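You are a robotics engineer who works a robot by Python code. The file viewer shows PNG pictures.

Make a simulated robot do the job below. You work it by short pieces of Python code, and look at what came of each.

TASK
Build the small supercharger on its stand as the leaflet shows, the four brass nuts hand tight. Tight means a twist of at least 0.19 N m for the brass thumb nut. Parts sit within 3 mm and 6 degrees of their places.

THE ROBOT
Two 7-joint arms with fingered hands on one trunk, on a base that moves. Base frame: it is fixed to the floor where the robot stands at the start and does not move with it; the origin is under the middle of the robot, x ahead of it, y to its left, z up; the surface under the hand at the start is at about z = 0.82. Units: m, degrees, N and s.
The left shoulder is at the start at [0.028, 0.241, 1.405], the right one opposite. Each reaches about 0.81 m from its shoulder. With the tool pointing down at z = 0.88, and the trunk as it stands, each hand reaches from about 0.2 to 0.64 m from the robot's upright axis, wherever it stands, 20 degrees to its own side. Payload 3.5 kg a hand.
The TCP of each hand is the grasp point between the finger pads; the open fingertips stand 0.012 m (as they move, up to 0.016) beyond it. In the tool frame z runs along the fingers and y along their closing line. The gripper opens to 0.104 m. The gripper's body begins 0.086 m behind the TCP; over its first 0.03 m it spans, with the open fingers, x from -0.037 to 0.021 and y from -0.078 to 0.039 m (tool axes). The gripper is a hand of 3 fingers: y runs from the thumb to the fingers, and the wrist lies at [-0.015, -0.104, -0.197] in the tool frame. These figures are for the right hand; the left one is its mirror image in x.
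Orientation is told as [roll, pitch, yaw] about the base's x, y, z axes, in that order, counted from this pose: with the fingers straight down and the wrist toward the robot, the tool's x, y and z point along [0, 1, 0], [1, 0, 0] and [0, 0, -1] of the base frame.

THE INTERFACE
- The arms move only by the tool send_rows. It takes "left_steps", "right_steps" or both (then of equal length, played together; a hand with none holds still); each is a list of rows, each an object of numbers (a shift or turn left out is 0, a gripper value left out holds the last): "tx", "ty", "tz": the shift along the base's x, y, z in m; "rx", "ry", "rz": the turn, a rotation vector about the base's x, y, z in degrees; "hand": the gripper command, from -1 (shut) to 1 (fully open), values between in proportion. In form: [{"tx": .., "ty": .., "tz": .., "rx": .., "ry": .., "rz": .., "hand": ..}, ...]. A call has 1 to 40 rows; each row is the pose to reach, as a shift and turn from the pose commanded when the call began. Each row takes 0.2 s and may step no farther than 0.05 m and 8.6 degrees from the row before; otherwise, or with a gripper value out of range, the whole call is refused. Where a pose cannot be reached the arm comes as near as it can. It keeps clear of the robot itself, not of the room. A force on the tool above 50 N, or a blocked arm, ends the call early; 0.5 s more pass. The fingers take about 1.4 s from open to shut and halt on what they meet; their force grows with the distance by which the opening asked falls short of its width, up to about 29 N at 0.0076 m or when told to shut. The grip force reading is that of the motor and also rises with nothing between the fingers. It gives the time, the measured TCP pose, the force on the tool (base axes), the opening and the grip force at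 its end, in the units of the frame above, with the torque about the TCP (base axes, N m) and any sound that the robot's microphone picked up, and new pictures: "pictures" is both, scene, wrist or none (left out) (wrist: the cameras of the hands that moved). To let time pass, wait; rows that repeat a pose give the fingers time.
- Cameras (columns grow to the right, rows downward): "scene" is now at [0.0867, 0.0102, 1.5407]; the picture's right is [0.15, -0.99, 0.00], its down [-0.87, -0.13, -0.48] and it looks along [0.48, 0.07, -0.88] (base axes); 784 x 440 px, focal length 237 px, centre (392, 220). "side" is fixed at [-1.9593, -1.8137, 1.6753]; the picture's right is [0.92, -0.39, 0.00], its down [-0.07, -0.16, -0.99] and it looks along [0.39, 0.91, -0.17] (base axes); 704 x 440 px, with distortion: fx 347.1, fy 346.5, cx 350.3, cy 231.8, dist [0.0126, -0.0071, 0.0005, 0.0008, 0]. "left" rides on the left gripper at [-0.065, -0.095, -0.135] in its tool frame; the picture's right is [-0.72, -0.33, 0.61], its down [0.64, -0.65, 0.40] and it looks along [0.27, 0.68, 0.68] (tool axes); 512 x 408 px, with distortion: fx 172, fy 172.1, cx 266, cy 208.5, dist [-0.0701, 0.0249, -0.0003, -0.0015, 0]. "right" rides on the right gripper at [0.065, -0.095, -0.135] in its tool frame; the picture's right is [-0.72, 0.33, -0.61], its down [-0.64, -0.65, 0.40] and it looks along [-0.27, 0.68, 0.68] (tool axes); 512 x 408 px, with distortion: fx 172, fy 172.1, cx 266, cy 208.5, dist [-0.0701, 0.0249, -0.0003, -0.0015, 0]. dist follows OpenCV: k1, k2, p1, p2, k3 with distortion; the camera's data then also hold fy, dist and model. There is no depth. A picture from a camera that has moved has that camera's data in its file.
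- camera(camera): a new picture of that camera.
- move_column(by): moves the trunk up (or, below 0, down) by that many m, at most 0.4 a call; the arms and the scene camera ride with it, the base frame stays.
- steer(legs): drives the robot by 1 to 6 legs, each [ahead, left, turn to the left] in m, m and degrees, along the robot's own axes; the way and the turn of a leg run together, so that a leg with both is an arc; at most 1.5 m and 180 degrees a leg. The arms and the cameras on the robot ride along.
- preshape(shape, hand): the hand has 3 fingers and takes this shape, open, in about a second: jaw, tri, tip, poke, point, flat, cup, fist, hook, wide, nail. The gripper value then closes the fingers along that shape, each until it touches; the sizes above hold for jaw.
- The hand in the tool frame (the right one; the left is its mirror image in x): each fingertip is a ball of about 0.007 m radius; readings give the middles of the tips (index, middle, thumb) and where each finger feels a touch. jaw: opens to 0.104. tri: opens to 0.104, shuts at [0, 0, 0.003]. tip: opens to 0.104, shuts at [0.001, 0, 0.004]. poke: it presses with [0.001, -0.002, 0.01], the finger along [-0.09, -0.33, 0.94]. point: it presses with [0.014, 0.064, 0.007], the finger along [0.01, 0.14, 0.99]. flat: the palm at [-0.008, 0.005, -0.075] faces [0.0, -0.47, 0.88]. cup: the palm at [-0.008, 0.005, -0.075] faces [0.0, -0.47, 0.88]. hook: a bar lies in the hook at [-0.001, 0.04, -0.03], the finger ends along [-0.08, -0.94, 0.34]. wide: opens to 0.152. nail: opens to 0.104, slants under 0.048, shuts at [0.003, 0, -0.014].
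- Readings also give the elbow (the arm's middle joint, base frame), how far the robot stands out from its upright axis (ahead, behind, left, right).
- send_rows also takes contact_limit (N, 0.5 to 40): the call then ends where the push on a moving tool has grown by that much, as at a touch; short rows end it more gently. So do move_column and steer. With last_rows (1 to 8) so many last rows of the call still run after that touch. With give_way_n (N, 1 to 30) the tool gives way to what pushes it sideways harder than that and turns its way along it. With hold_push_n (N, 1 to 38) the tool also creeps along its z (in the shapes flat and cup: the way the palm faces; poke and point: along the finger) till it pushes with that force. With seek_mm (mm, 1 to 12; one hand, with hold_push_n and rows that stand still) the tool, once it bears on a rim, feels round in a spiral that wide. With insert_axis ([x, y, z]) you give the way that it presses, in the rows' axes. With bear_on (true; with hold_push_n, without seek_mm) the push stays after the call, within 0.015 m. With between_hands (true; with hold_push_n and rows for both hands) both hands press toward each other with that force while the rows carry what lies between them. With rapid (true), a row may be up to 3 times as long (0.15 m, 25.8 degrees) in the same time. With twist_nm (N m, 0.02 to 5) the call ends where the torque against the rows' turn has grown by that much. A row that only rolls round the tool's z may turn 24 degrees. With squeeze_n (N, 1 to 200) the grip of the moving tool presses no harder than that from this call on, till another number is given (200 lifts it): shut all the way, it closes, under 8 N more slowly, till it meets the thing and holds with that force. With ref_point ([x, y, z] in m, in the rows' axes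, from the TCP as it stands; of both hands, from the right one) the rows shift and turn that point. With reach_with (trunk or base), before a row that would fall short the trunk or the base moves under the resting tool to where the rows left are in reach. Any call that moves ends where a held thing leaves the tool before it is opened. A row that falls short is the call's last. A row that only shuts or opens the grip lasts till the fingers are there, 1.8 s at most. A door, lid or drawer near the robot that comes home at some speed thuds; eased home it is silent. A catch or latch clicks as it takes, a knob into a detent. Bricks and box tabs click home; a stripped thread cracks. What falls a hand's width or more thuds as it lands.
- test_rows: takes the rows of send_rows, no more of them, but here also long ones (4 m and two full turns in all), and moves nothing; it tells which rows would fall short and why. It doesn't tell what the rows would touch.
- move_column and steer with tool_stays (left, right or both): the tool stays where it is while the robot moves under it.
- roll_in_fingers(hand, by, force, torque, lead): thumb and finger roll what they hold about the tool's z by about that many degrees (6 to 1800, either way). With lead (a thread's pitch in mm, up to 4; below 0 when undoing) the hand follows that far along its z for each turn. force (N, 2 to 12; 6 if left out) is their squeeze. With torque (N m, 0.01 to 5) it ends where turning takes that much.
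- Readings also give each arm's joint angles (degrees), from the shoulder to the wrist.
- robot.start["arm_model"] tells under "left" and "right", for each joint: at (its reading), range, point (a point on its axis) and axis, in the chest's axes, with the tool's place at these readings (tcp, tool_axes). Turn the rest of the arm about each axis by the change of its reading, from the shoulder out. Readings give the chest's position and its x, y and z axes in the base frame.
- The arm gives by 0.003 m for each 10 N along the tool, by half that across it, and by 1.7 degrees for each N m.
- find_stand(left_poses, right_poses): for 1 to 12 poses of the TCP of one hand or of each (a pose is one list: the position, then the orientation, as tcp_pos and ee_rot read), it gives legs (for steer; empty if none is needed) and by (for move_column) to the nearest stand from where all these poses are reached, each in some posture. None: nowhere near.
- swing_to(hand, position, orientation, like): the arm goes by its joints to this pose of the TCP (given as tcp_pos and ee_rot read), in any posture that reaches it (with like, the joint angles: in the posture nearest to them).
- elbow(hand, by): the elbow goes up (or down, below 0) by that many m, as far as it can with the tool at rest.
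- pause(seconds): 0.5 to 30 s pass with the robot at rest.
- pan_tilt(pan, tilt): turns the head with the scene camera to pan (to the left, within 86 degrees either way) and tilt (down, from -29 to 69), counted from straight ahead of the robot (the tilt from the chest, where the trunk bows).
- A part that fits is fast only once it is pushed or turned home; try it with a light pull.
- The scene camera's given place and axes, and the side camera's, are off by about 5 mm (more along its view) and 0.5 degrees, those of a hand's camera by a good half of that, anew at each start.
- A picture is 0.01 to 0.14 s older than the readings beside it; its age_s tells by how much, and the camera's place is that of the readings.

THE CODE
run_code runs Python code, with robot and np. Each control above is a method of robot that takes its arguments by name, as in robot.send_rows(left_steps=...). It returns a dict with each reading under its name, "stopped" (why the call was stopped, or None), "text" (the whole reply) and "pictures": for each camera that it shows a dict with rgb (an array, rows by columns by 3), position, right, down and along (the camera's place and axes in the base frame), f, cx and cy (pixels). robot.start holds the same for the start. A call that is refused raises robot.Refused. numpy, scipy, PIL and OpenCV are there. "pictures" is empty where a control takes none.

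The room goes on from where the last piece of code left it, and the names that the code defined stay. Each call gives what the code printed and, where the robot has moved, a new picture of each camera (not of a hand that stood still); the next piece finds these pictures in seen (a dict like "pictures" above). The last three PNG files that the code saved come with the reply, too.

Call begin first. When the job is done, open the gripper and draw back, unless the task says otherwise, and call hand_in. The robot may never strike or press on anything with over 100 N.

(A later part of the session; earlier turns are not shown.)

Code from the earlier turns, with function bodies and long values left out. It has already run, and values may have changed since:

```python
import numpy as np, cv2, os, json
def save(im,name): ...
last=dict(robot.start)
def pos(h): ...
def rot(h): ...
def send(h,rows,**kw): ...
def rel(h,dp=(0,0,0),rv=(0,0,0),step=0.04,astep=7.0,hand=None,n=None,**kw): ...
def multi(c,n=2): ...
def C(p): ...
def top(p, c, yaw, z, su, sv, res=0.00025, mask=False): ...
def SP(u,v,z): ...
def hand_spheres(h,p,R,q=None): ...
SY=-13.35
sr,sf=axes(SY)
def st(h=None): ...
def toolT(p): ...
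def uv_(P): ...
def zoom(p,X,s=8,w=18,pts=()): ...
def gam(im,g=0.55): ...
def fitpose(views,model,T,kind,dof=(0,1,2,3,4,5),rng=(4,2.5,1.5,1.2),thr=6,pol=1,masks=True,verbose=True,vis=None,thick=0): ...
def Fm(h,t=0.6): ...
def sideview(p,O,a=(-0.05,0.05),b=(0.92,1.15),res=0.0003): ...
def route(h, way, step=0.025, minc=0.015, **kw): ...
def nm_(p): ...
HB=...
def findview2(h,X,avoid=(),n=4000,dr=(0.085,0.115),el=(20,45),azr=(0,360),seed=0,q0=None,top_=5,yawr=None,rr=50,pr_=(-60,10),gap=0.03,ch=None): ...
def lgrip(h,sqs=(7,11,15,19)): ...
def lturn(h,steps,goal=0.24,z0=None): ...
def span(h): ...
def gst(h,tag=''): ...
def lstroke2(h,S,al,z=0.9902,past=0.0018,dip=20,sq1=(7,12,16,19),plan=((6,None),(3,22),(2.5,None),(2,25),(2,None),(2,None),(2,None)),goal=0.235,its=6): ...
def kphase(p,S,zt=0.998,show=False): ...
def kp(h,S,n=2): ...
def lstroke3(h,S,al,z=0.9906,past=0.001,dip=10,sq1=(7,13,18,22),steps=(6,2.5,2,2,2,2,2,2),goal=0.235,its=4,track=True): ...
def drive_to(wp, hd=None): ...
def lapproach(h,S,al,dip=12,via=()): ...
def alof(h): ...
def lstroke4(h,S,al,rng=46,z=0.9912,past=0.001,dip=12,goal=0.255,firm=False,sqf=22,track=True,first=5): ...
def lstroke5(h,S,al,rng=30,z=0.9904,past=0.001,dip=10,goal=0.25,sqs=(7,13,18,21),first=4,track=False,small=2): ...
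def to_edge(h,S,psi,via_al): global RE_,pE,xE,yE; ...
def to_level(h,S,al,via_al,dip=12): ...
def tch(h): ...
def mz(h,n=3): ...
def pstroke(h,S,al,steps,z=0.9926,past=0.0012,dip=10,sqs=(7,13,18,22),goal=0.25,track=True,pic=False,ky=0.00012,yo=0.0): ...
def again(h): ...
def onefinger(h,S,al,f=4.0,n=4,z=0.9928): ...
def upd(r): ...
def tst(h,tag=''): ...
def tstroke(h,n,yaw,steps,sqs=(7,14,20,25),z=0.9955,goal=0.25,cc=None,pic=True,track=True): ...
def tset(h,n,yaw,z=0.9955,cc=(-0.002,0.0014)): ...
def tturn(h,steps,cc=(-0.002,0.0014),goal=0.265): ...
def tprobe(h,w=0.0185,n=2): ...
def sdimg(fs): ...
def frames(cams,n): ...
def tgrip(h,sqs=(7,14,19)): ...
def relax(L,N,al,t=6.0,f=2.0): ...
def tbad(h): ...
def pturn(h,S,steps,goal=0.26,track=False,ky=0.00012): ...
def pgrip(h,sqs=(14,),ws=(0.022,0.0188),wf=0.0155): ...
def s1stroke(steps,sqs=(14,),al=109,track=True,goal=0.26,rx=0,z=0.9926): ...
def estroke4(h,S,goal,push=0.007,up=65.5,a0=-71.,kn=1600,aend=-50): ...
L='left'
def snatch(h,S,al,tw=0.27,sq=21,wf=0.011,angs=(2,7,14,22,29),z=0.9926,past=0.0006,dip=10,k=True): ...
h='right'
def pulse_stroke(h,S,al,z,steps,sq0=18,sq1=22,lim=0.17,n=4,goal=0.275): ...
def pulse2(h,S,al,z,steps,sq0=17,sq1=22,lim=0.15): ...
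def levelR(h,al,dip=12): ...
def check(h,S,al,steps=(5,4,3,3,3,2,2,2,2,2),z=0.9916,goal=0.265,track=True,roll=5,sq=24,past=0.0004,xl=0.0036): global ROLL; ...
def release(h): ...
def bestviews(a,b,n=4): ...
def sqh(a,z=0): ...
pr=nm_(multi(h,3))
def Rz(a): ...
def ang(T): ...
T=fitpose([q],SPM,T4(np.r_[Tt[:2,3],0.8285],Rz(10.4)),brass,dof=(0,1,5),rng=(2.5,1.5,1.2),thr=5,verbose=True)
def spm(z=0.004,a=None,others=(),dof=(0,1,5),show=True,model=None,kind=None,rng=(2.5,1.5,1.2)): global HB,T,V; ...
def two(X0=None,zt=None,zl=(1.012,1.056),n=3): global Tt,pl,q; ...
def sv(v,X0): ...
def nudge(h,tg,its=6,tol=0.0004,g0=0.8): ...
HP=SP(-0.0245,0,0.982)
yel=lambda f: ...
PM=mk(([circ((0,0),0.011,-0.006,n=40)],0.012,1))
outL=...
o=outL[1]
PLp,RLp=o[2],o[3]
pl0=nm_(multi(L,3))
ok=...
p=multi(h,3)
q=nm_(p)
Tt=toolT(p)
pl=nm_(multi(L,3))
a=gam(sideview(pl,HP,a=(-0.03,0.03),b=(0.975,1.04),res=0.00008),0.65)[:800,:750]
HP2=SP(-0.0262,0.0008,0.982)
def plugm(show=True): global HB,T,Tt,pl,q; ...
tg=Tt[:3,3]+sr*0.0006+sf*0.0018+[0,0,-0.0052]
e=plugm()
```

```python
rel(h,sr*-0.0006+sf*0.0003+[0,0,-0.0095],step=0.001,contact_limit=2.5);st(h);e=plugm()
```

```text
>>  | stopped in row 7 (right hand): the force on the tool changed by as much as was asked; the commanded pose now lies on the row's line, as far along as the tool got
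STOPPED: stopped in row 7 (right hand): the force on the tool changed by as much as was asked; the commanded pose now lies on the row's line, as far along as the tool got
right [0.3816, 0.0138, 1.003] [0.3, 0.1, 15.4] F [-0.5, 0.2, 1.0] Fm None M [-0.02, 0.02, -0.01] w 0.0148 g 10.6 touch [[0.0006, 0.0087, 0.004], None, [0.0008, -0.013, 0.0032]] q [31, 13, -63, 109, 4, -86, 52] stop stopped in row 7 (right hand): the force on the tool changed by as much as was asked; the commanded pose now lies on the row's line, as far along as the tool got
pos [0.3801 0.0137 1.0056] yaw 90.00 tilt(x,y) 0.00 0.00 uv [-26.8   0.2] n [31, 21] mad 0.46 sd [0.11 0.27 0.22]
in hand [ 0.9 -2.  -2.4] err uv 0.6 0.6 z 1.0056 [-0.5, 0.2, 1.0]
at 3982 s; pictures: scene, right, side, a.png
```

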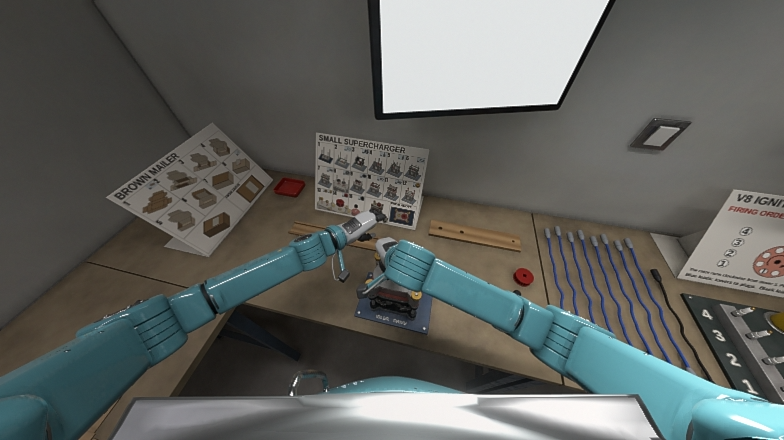

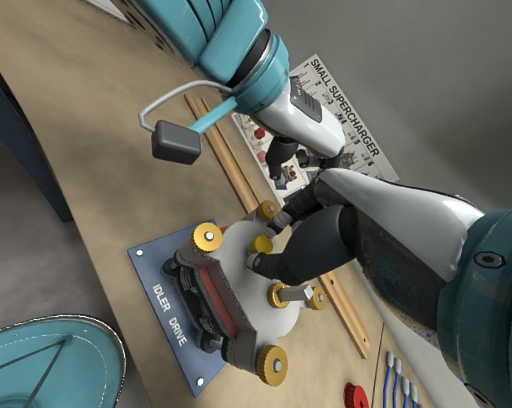

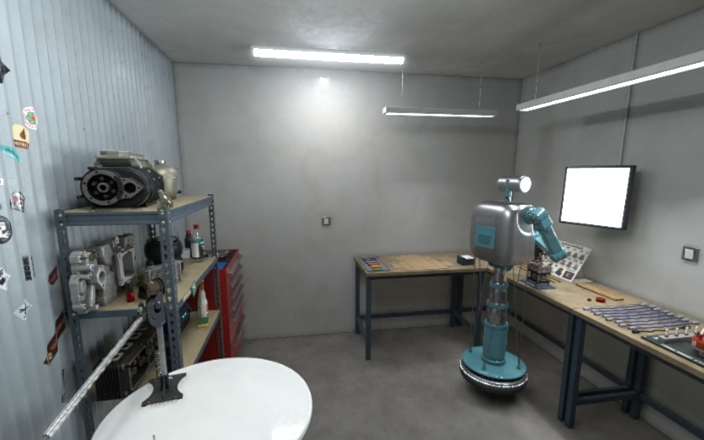

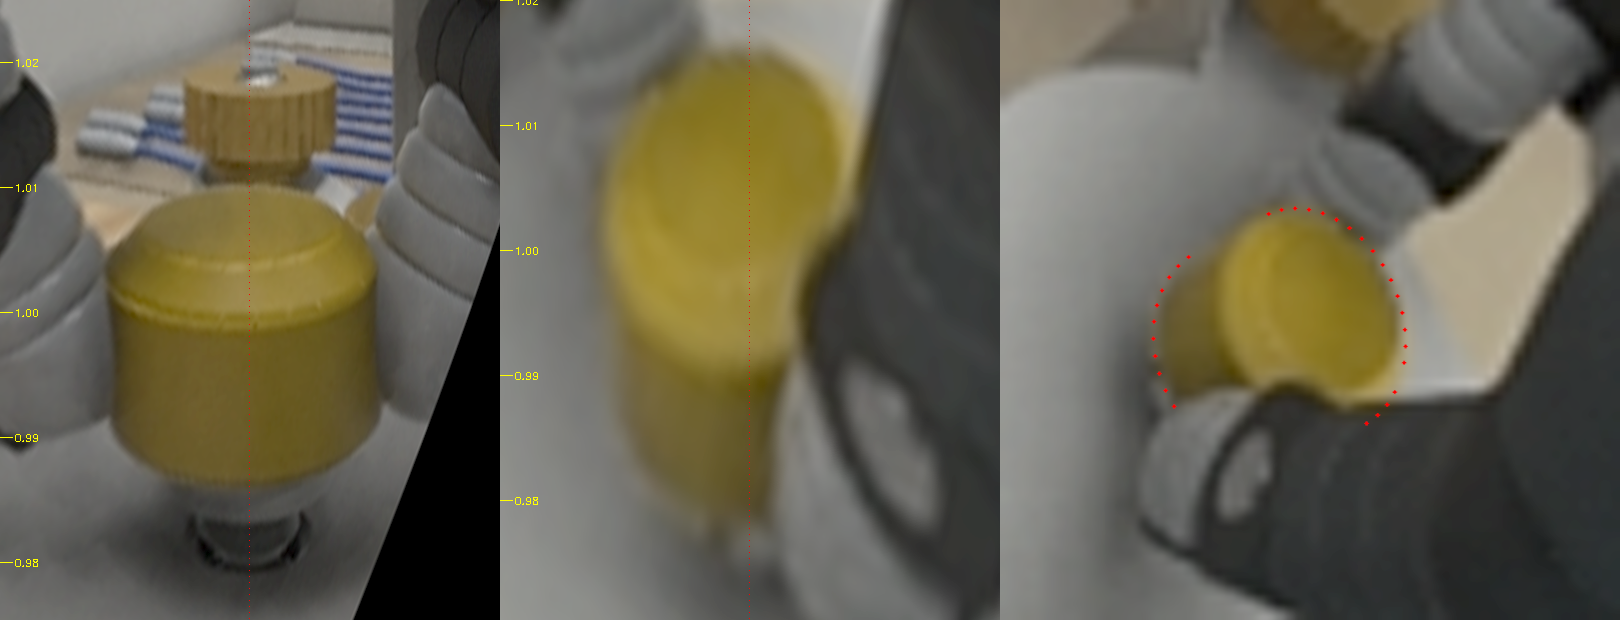

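```python
rel(h,[0,0,-0.0052],step=0.001,contact_limit=3.5);st(h);e=plugm()
```

```text
>>  | stopped in row 4 (right hand): the force on the tool changed by as much as was asked; the commanded pose now lies on the row's line, as far along as the tool got
STOPPED: stopped in row 4 (right hand): the force on the tool changed by as much as was asked; the commanded pose now lies on the row's line, as far along as the tool got
right [0.3823, 0.012, 1.002] [0.5, 0.1, 15.2] F [-0.3, -0.3, 0.3] Fm None M [0.01, -0.02, 0.02] w 0.0149 g 11.3 touch [[0.0009, 0.0093, 0.0038], None, [0.0003, -0.0127, 0.0034]] q [31, 13, -63, 109, 4, -86, 52] stop stopped in row 4 (right hand): the force on the tool changed by as much as was asked; the commanded pose now lies on the row's line, as far along as the tool got
pos [0.3802 0.0127 1.0053] yaw 90.00 tilt(x,y) 0.00 0.00 uv [-25.9   0.6] n [31, 25] mad 0.43 sd [0.15 0.26 0.16]
in hand [ 1.3 -2.3 -3.2] err uv -0.3 0.2 z 1.0053 [-0.3, -0.3, 0.3]
at 3983 s; pictures: scene, side, a.png
```

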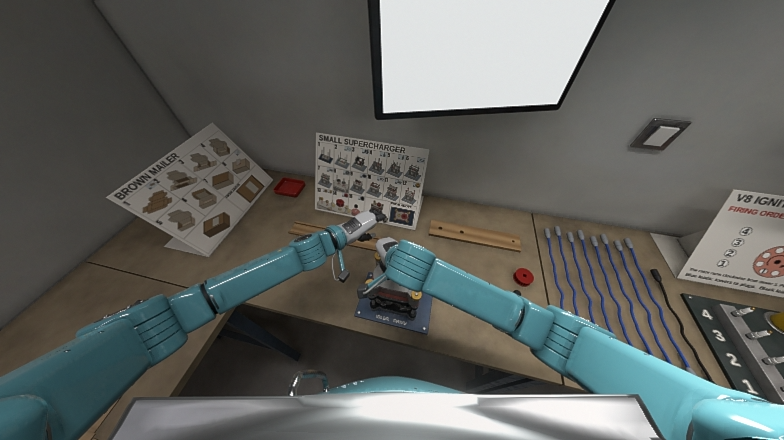

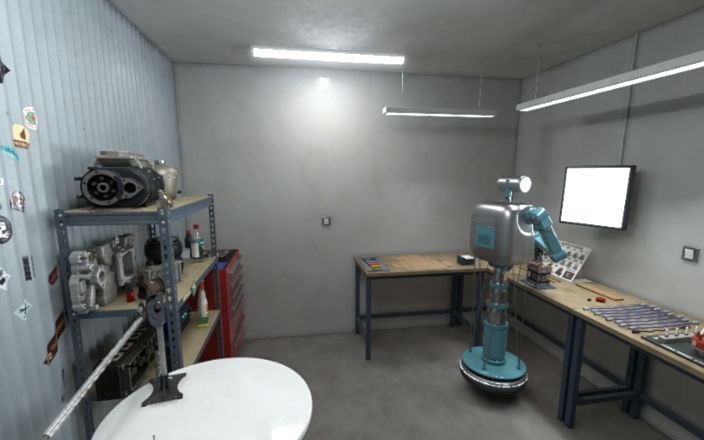

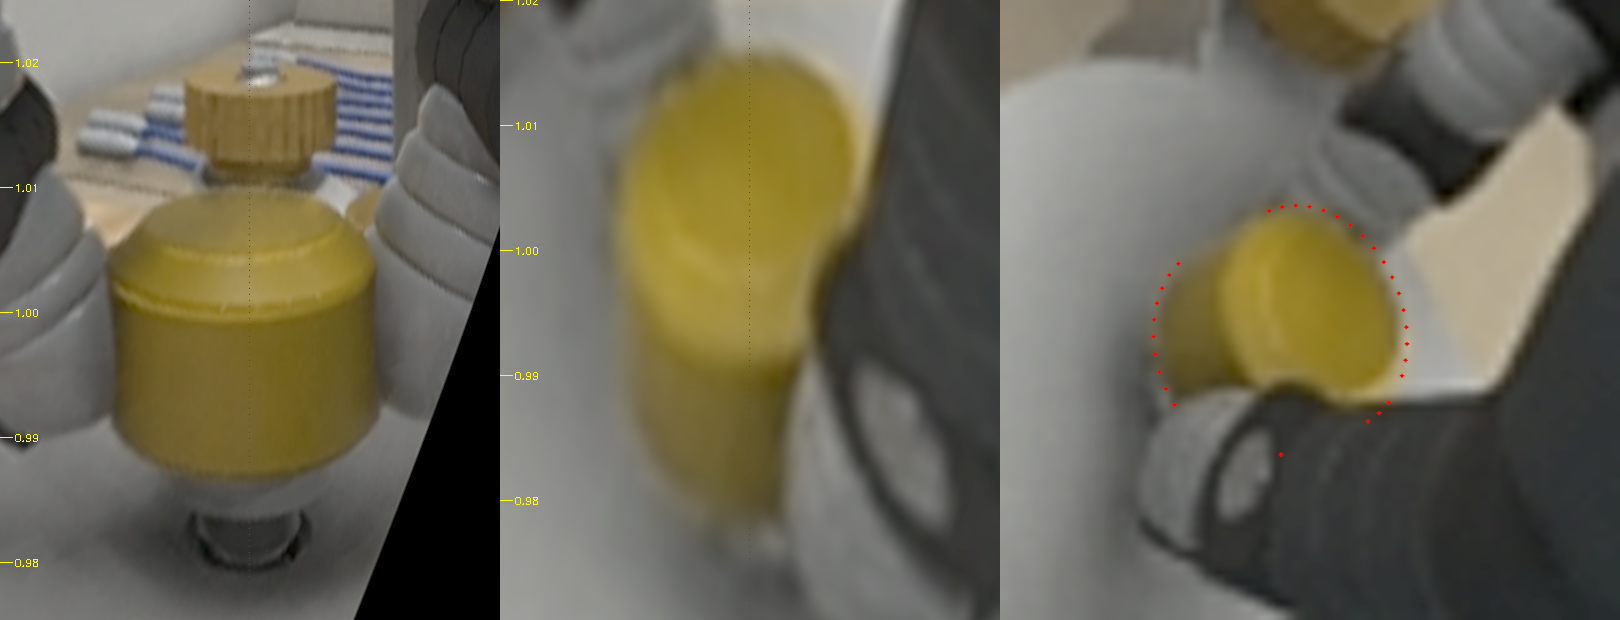

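```python
r=send(h,[{}]*5,hold_push_n=4);st(h);F=np.array(last['right_mean force']);print('F uv',F@sr,F@sf,F[2]);e=plugm()
```

```text
right [0.3831, 0.0121, 1.0018] [0.1, 0.1, 15.2] F [0.2, -0.2, 3.7] Fm [0.88, -0.08, 2.8] M [-0.01, 0.01, 0.01] w 0.0166 g 10.8 touch [[0.0007, 0.0092, 0.0039], None, [0.0004, -0.0121, 0.0017]] q [31, 13, -63, 109, 4, -86, 52] stop None
F uv -0.12535281959154831 0.8746923291194731 2.8
pos [0.3823 0.0129 1.0044] yaw 90.00 tilt(x,y) 0.00 0.00 uv [-26.6   2.5] n [32, 22] mad 0.28 sd [0.07 0.15 0.1 ]
in hand [ 0.9 -1.1 -2.7] err uv 0.4 -1.7 z 1.0044 [0.2, -0.2, 3.7]
at 3984 s; pictures: scene, side, a.png
```

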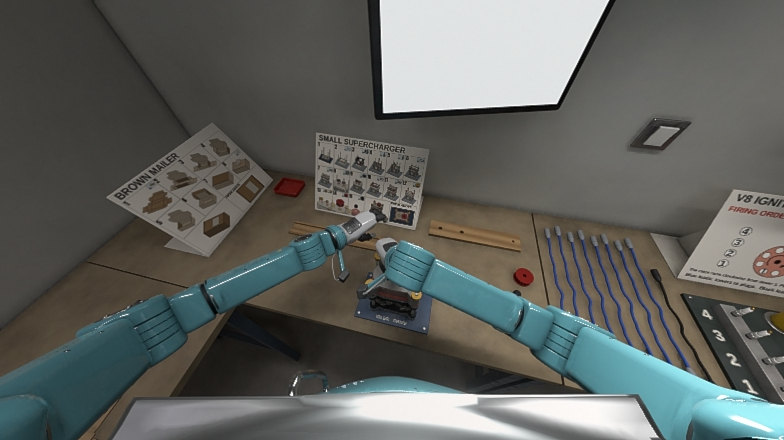

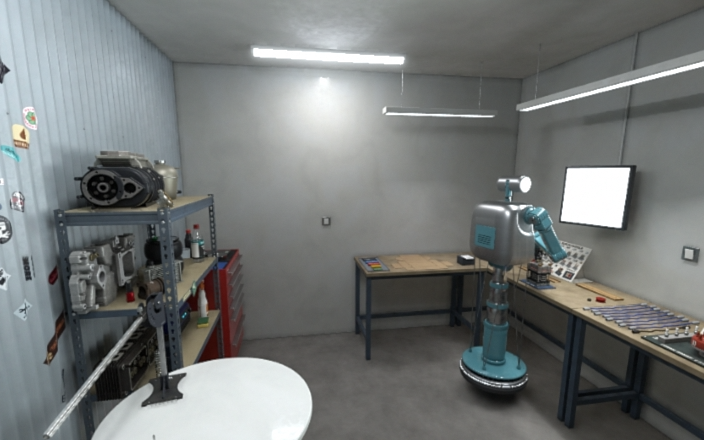

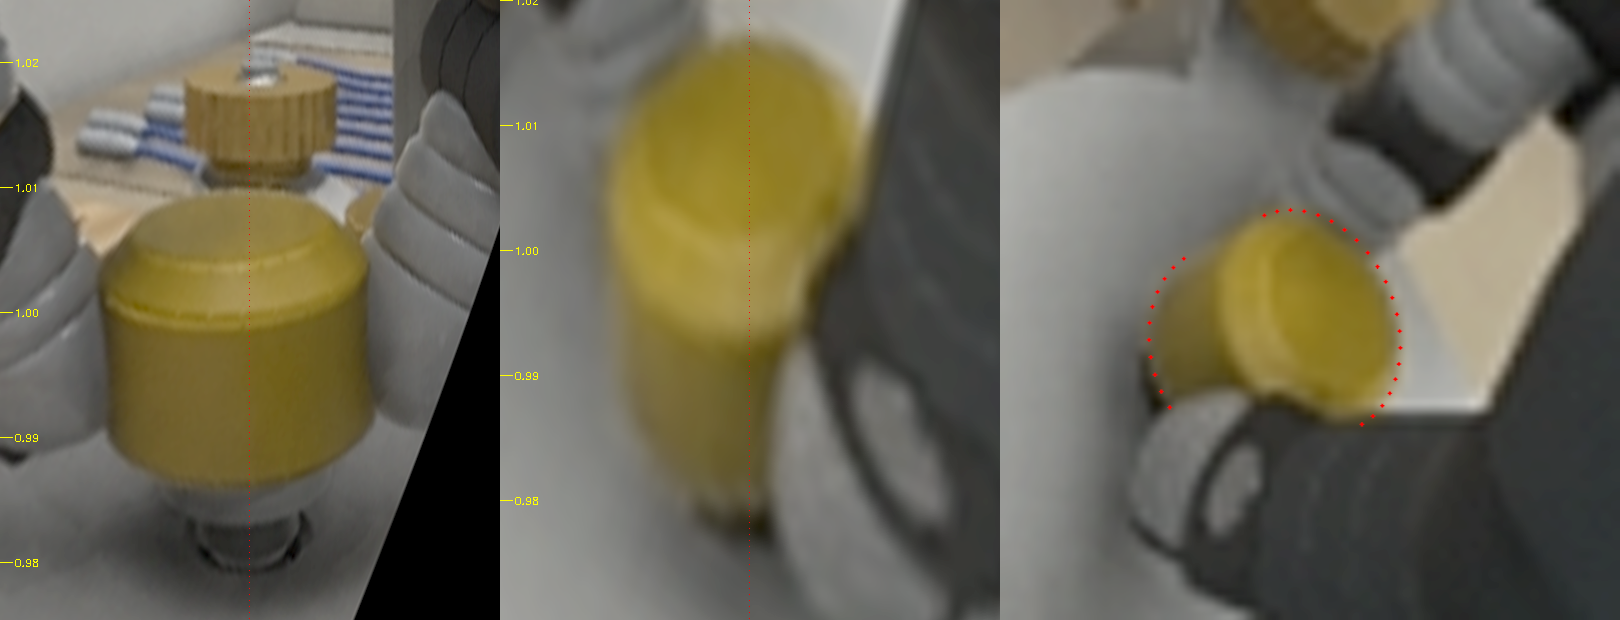

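```python
dL=HP2-np.array(pl['position']);dL[2]=0;dL/=np.linalg.norm(dL);eL=np.array([dL[1],-dL[0],0]);print(dL@sr,dL@sf)
def tipv(extra=True):
    global pl,q,Tt
    pl=nm_(multi(L,4));p=multi(h,3);q=nm_(p);Tt=toolT(p)
    a=gam(sideview(pl,HP2,a=(-0.013,0.013),b=(0.977,1.013),res=0.00004),0.55)[:900,:650]
    b=gam(top(pl,HP2,np.degrees(np.arctan2(dL[1],dL[0])),0.9824,0.009,0.009,0.00002),0.55)[:900,:900]
    save(np.hstack([a,b]),'a.png');print('TCP uv',(uv_(Tt[:3,3])*1000).round(1),last['right_wrist_force'])
save(gam(top(pl0,HP2,np.degrees(np.arctan2(dL[1],dL[0])),0.9824,0.009,0.009,0.00002),0.55),'b.png')
tipv();import shutil;shutil.copy('a.png','c.png')
rel(h,[0,0,0.0025]);st(h);tipv()
```

```text
0.8875299717453586 0.4607499856252659
TCP uv [ -26.3    3.9 1001.7] [0.2, -0.2, 3.7]
right [0.3828, 0.0119, 1.0023] [-0.1, 0.1, 15.2] F [1.6, 0.9, -0.5] Fm None M [-0.01, -0.05, 0.03] w 0.0166 g 11.0 touch [[0.001, 0.0092, 0.0044], None, [0.001, -0.0114, 0.0017]] q [31, 13, -63, 109, 4, -86, 52] stop None
TCP uv [ -25.9    3.4 1001.8] [1.6, 0.9, -0.5]
at 3985 s; pictures: scene, side, b.png, c.png, a.png
```

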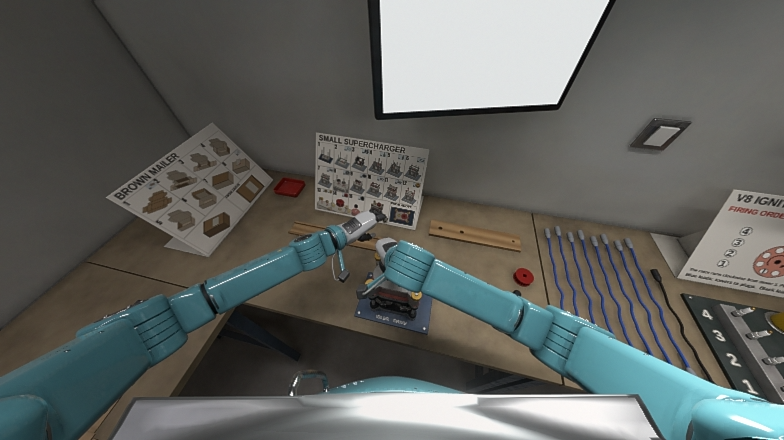

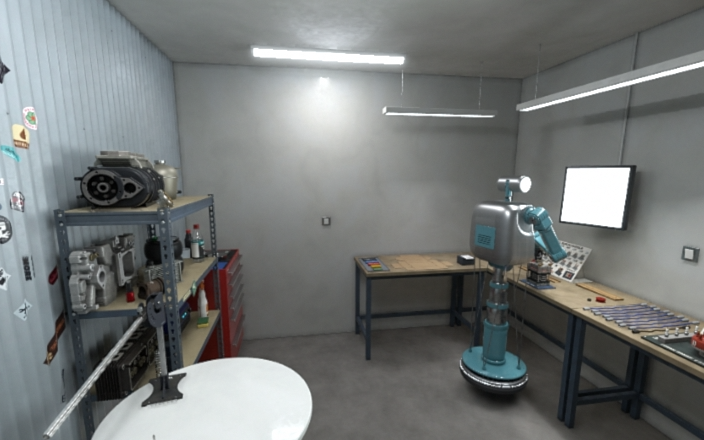

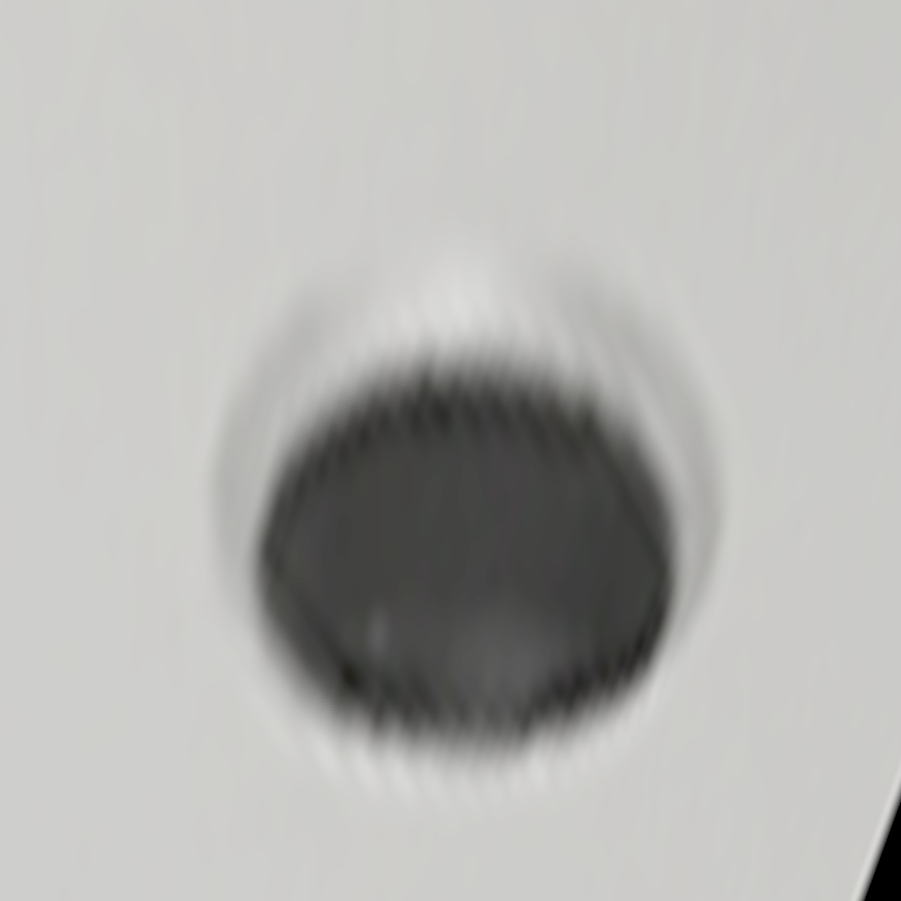

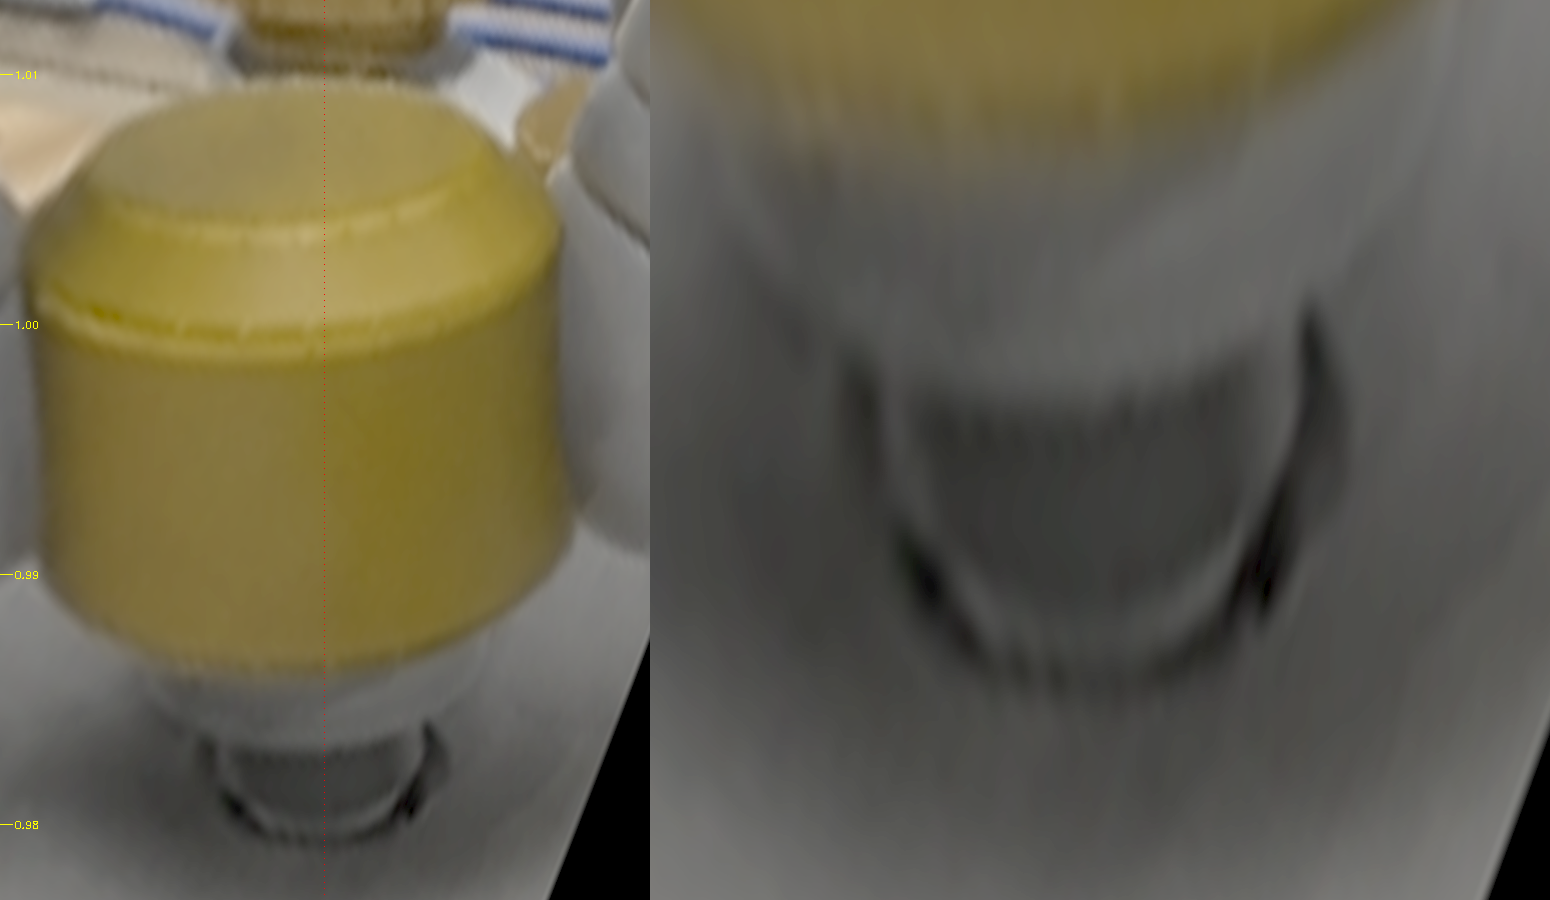

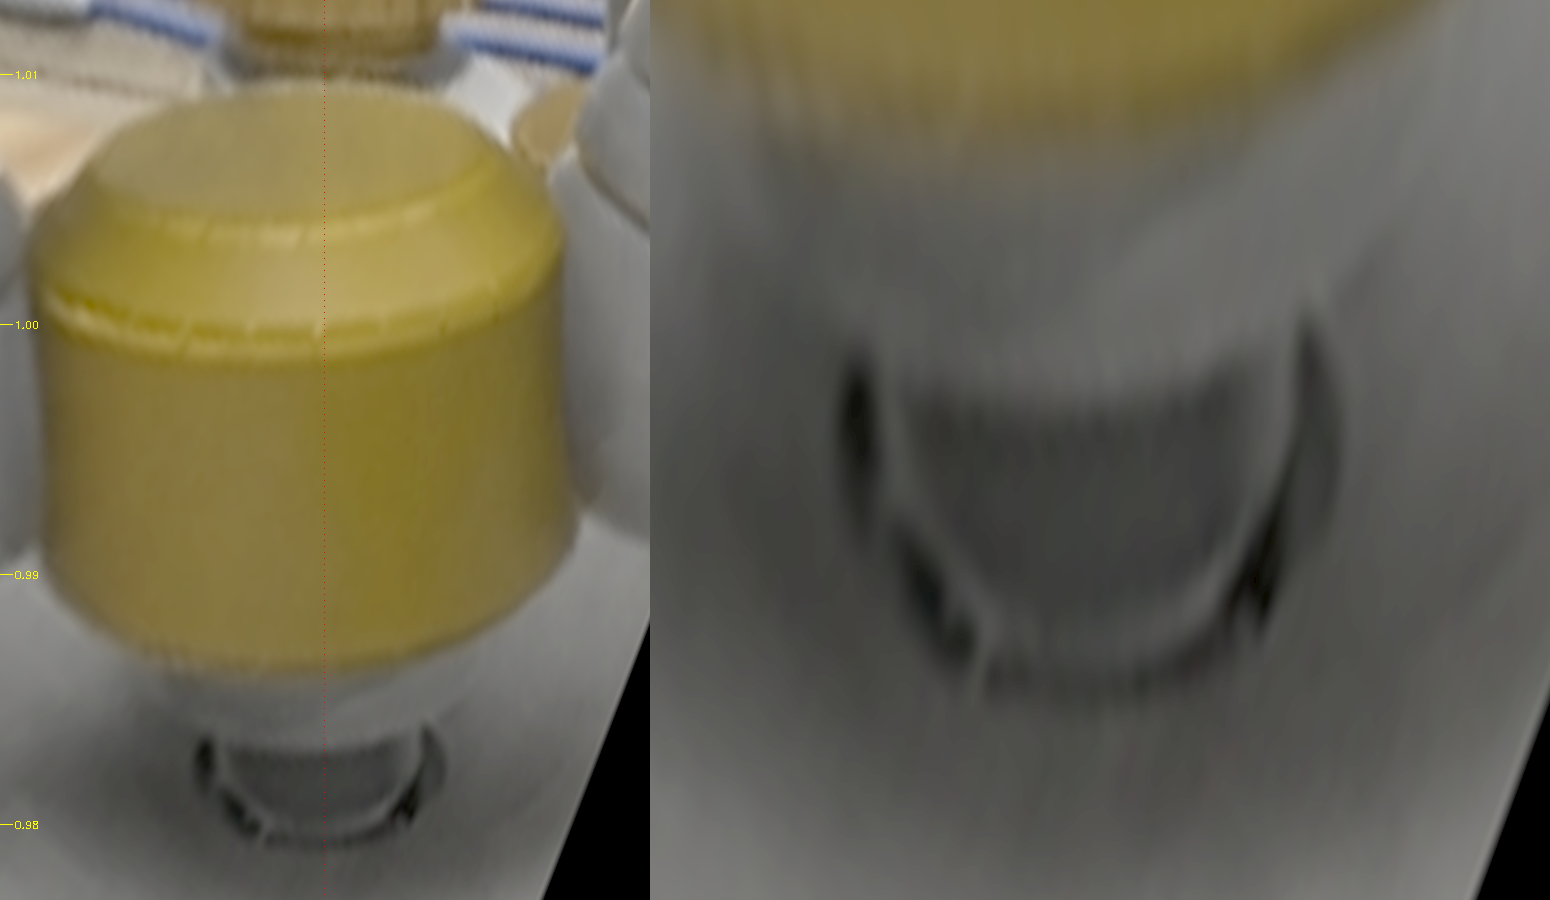

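```python
w=dL*2.3-eL*2.3
rp=[float(a) for a in (np.r_[HP2[:2],0.982]-Tt[:3,3])]
rows=[]
for i in range(1,4): rows.append({'rx':float(w[0]*i/3),'ry':float(w[1]*i/3)})
for a in np.radians(np.arange(0,451,45)):
    d=0.001*(dL*np.cos(a)+eL*np.sin(a));rows.append({'rx':float(w[0]),'ry':float(w[1]),'tx':float(d[0]),'ty':float(d[1])})
rows+=[{'rx':float(w[0]),'ry':float(w[1])}]*2
r=send(h,rows,hold_push_n=3,ref_point=rp);st(h);tipv()
```

```text
right [0.382, 0.011, 1.0013] [2.3, -2.4, 15.2] F [-0.1, -0.8, 2.9] Fm None M [0.01, -0.02, -0.02] w 0.0155 g 10.9 touch [[0.0017, 0.0092, 0.0045], None, [0.0023, -0.0121, 0.0033]] q [29, 15, -63, 111, 2, -82, 53] stop None
TCP uv [ -25.4    3.2 1000.9] [-0.1, -0.8, 2.9]
at 3988 s; pictures: scene, side, a.png
```

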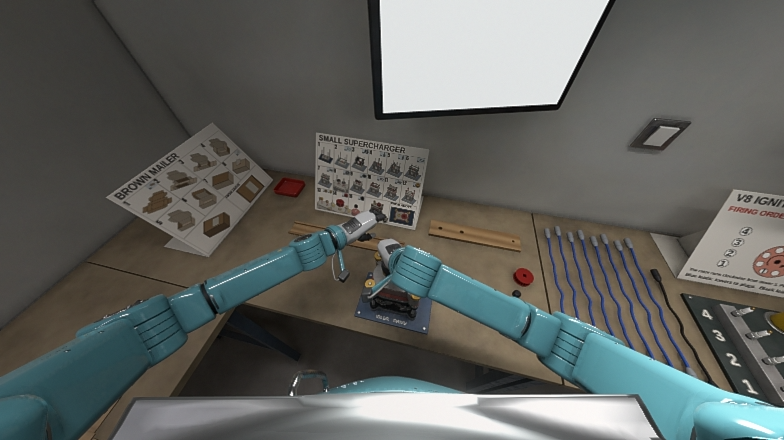

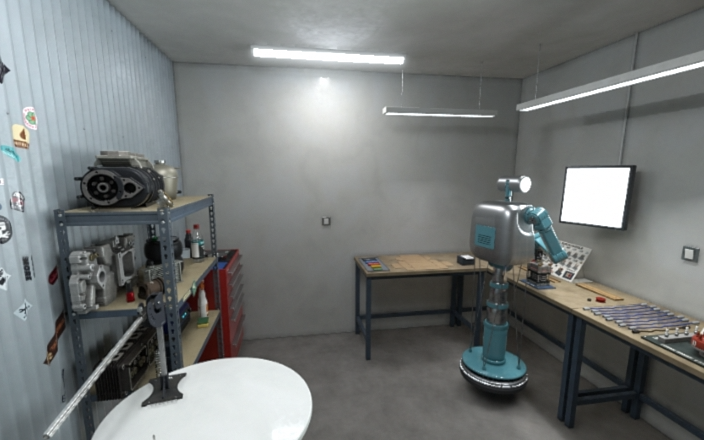

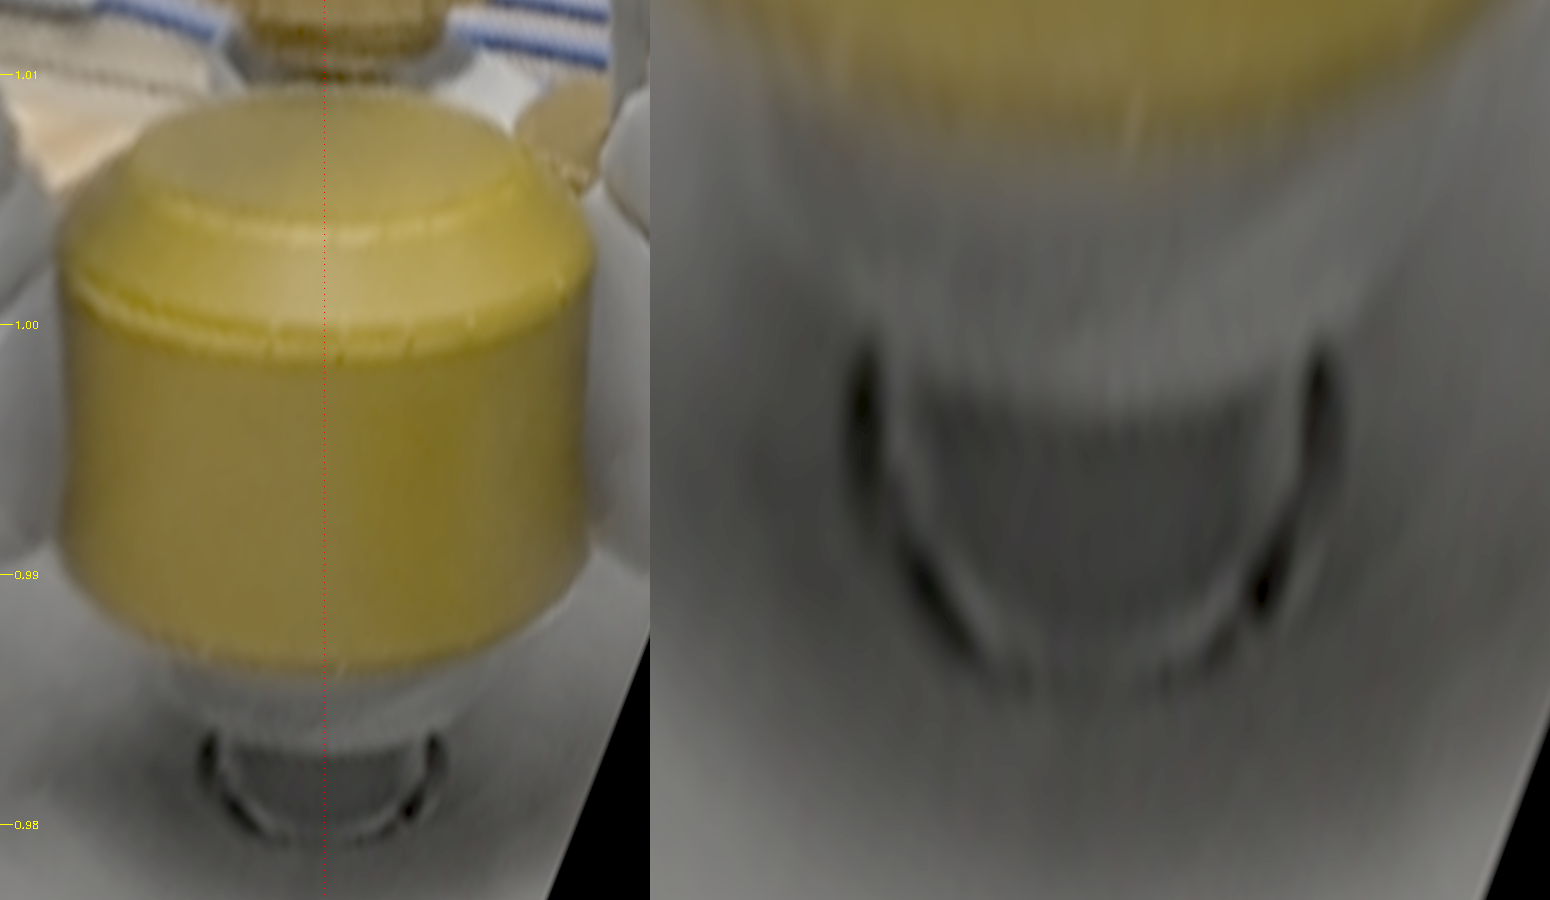

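```python
rows=[]
for s_ in (0,0,0.5,1,1.5,2,2,1.5,1,0.5,0,0):
    d=0.001*dL*s_;rows.append({'tx':float(d[0]),'ty':float(d[1])})
r=send(h,rows[:7],hold_push_n=6);st(h);tipv();F=Fm(h,0.5);print('F d,e,z',F@dL,F@eL,F[2])
```

```text
right [0.3826, 0.0104, 1.0014] [2.5, -2.4, 15.2] F [0.9, -0.5, 6.3] Fm None M [0.03, 0.01, 0.0] w 0.0154 g 11.2 touch [[0.001, 0.009, 0.0044], None, [0.0012, -0.0119, 0.0031]] q [29, 15, -63, 111, 2, -82, 53] stop None
TCP uv [ -24.4    3.4 1000.9] [0.9, -0.5, 6.3]
F d,e,z 0.1435527153215042 -0.5310297712217491 6.31
at 3990 s; pictures: scene, side, a.png
```

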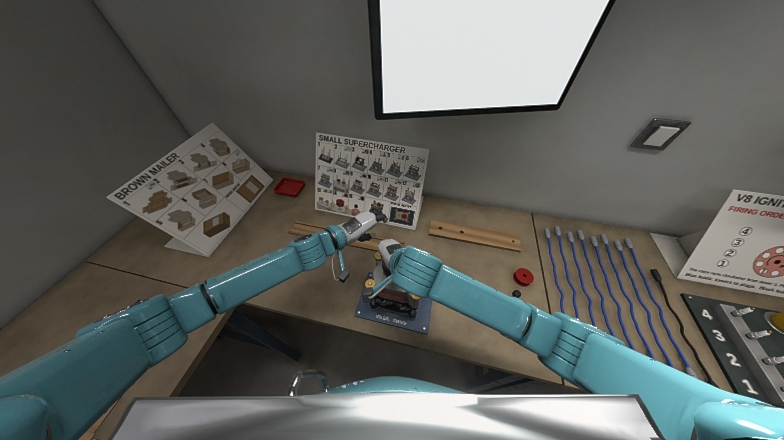

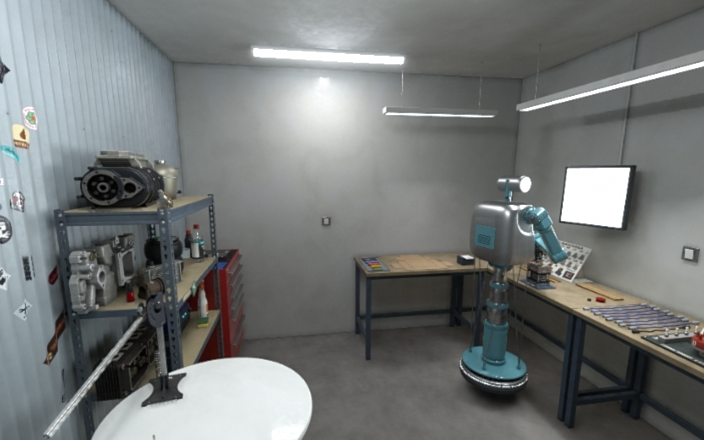

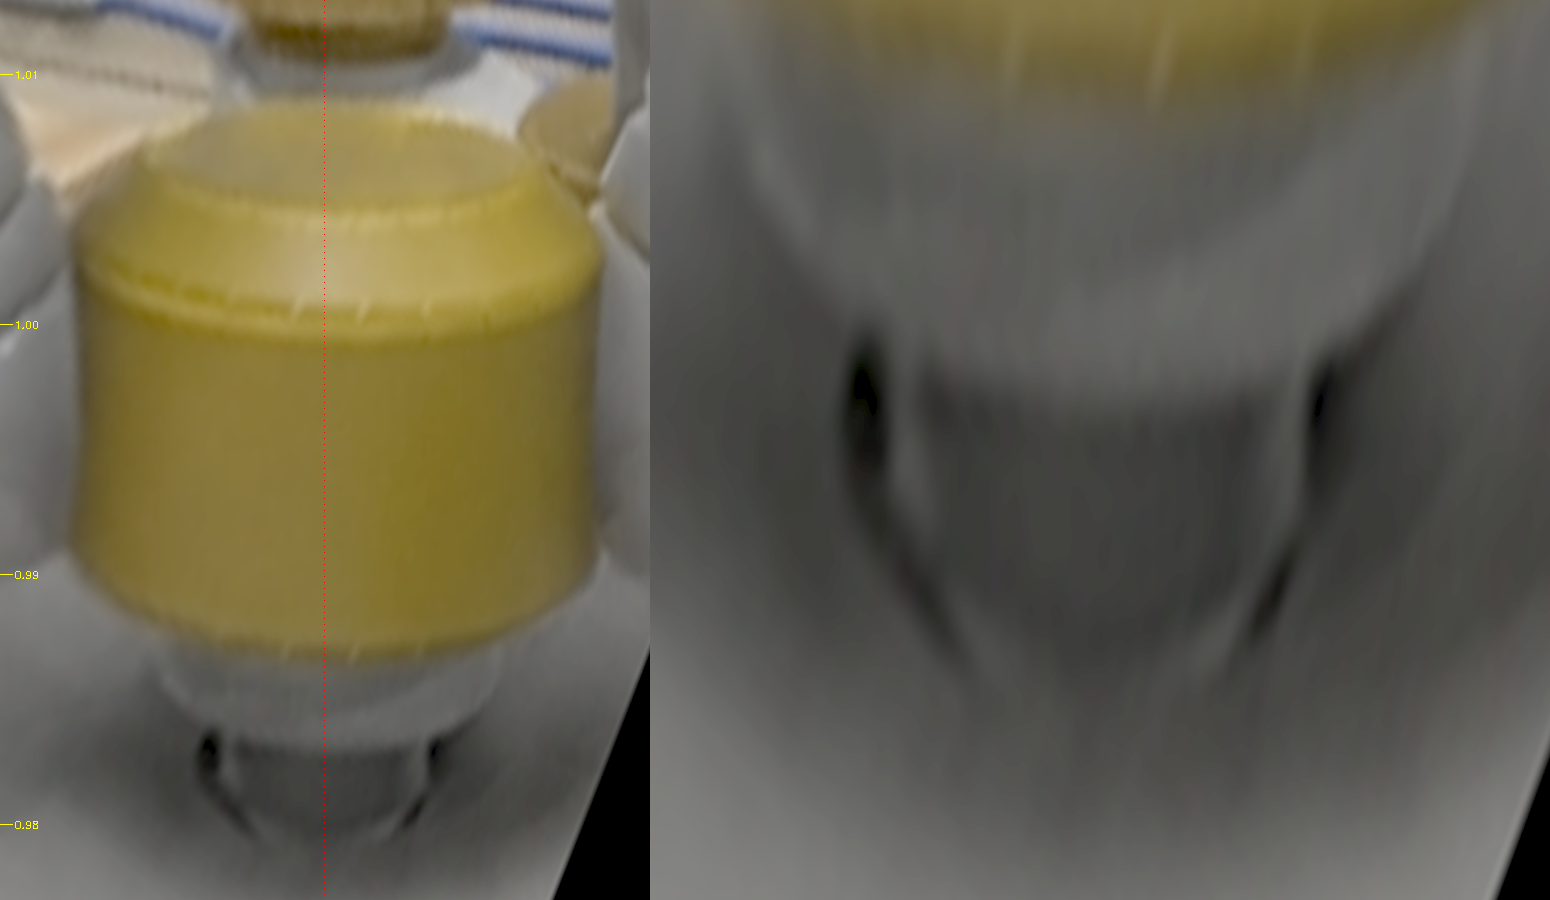

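```python
rel(h,-dL*0.0008+[0,0,0.002]);st(h)
av=hand_spheres(h,pos(h),rot(h),np.array(last['right_joint angles']))
outL2=findview2(L,HP2+[0,0,0.004],avoid=av,n=7000,dr=(0.10,0.15),el=(14,28),azr=(48,68),rr=70,pr_=(-80,0),yawr=(-130,-20),top_=10,gap=0.02)
```

```text
right [0.3825, 0.0105, 1.0016] [2.4, -2.3, 15.1] F [0.9, 0.4, 4.4] Fm None M [0.02, -0.01, 0.01] w 0.0154 g 11.0 touch [[0.0012, 0.0088, 0.0034], None, [0.0011, -0.0123, 0.0026]] q [29, 15, -63, 111, 2, -82, 53] stop None
[2317 1458  769  415   87    0    0]
0.107 [ 0.525 -0.03   0.97 ] [ 25. -20. -95.] [ 62.  16. -97.  57. -25.  23.  59.] [383.  52.] 0.037 cam uv [-0.123  0.019  1.027] el 22 az 66
0.101 [0.5   0.    0.905] [-12. -12. -65.] [  61.    6. -105.   33.  -24.   36.   98.] [423. 104.] 0.029 cam uv [-0.117  0.015  1.028] el 25 az 68
0.104 [ 0.511 -0.048  1.025] [  34.  -42. -105.] [ 50.  16. -74.  53. -18.  43.  40.] [441.  93.] 0.042 cam uv [-0.123  0.017  1.019] el 19 az 67
0.106 [ 0.514 -0.02   0.938] [  7. -17. -84.] [  63.    9. -101.   43.  -28.   32.   79.] [398.  81.] 0.032 cam uv [-0.12   0.021  1.031] el 25 az 65
0.107 [0.509 0.004 0.908] [  2.  -8. -80.] [  65.    6. -110.   38.  -32.   33.   92.] [378.  55.] 0.032 cam uv [-0.123  0.019  1.028] el 23 az 66
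0.109 [0.502 0.002 0.903] [  4.  -3. -89.] [  65.    1. -110.   30.  -36.   41.   88.] [346.  54.] 0.028 cam uv [-0.123  0.025  1.029] el 23 az 63
0.115 [ 0.521 -0.019  0.96 ] [ 21. -18. -94.] [  64.   15. -101.   54.  -25.   25.   64.] [366.  65.] 0.037 cam uv [-0.132  0.018  1.029] el 22 az 67
0.107 [ 0.494 -0.048  0.973] [ -2. -39. -84.] [ 55.   1. -81.  19. -20.  61.  63.] [411. 154.] 0.026 cam uv [-0.126  0.017  1.021] el 19 az 67
0.11 [ 0.486 -0.045  0.949] [  2. -22. -94.] [ 61.   0. -94.  25. -29.  55.  71.] [380. 135.] 0.025 cam uv [-0.12   0.027  1.036] el 27 az 61
0.109 [ 0.515 -0.051  1.006] [ 17. -46. -97.] [ 54.   4. -75.  25. -17.  61.  48.] [455. 102.] 0.042 cam uv [-0.128  0.028  1.014] el 15 az 61
at 3991 s; pictures: scene, side
```

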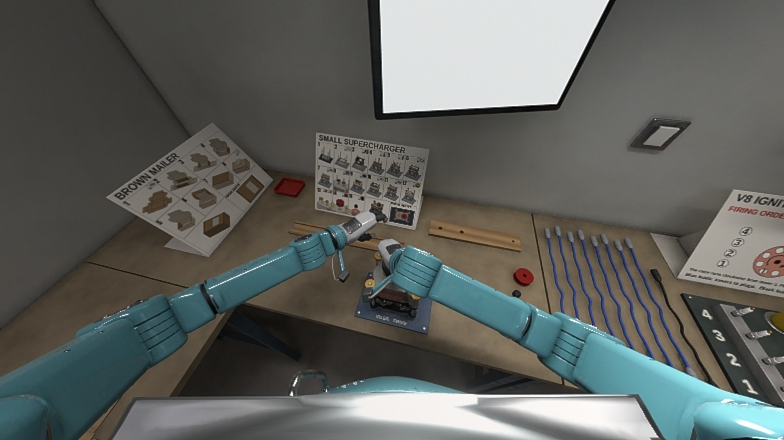

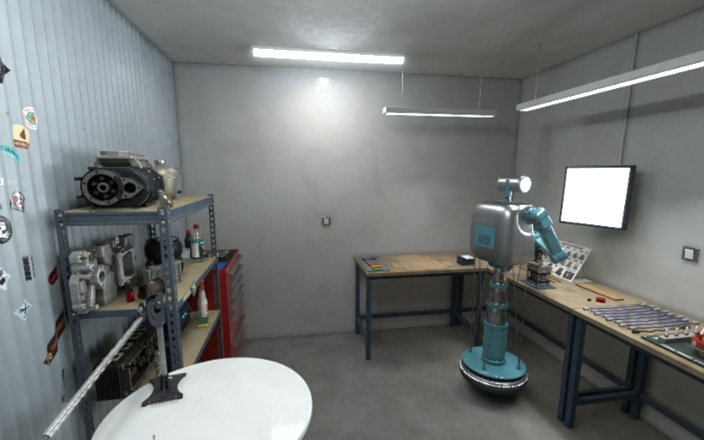

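```python
rel(h,[0,0,0.0015]);print(Fm(h,0.5));tipv();shutil.copy('a.png','b.png');plA=pl
o=outL2[2];PLq,RLq=o[2],o[3]
ok=route(L,[(PLq,RLq)],step=0.02,minc=0.025);st(L);st(h)
pl=nm_(multi(L,2));dL=HP2-np.array(pl['position']);dL[2]=0;dL/=np.linalg.norm(dL);eL=np.array([dL[1],-dL[0],0]);print(dL@sr,dL@sf)
tipv()
```

```text
[-0.18 -0.44  0.63]
TCP uv [ -26.4    3.  1000.4] [0.6, 0.5, 0.0]
worst (0.031, 'nuts', 3, array([0.517, 0.017, 1.008]))
left [0.5113, -0.0485, 1.0259] [33.9, -42.0, -105.4] F [0.3, -0.6, 0.3] Fm None M [0.03, 0.0, 0.04] w 0.0386 g 0.1 touch None q [50, 16, -75, 53, -17, 43, 39] stop None
right [0.3823, 0.0132, 1.0004] [2.4, -2.4, 15.2] F [-0.4, -0.5, -0.4] Fm None M [0.02, 0.0, -0.01] w 0.0146 g 10.6 touch [[0.0012, 0.0083, 0.0042], None, [0.0007, -0.0126, 0.0028]] q [29, 15, -63, 111, 2, -82, 53] stop None
0.9853152162942179 -0.17074520356097447
TCP uv [ -26.5    3.  1000.4] [-0.4, -0.5, -0.4]
at 3994 s; pictures: scene, left, side, b.png, a.png
```

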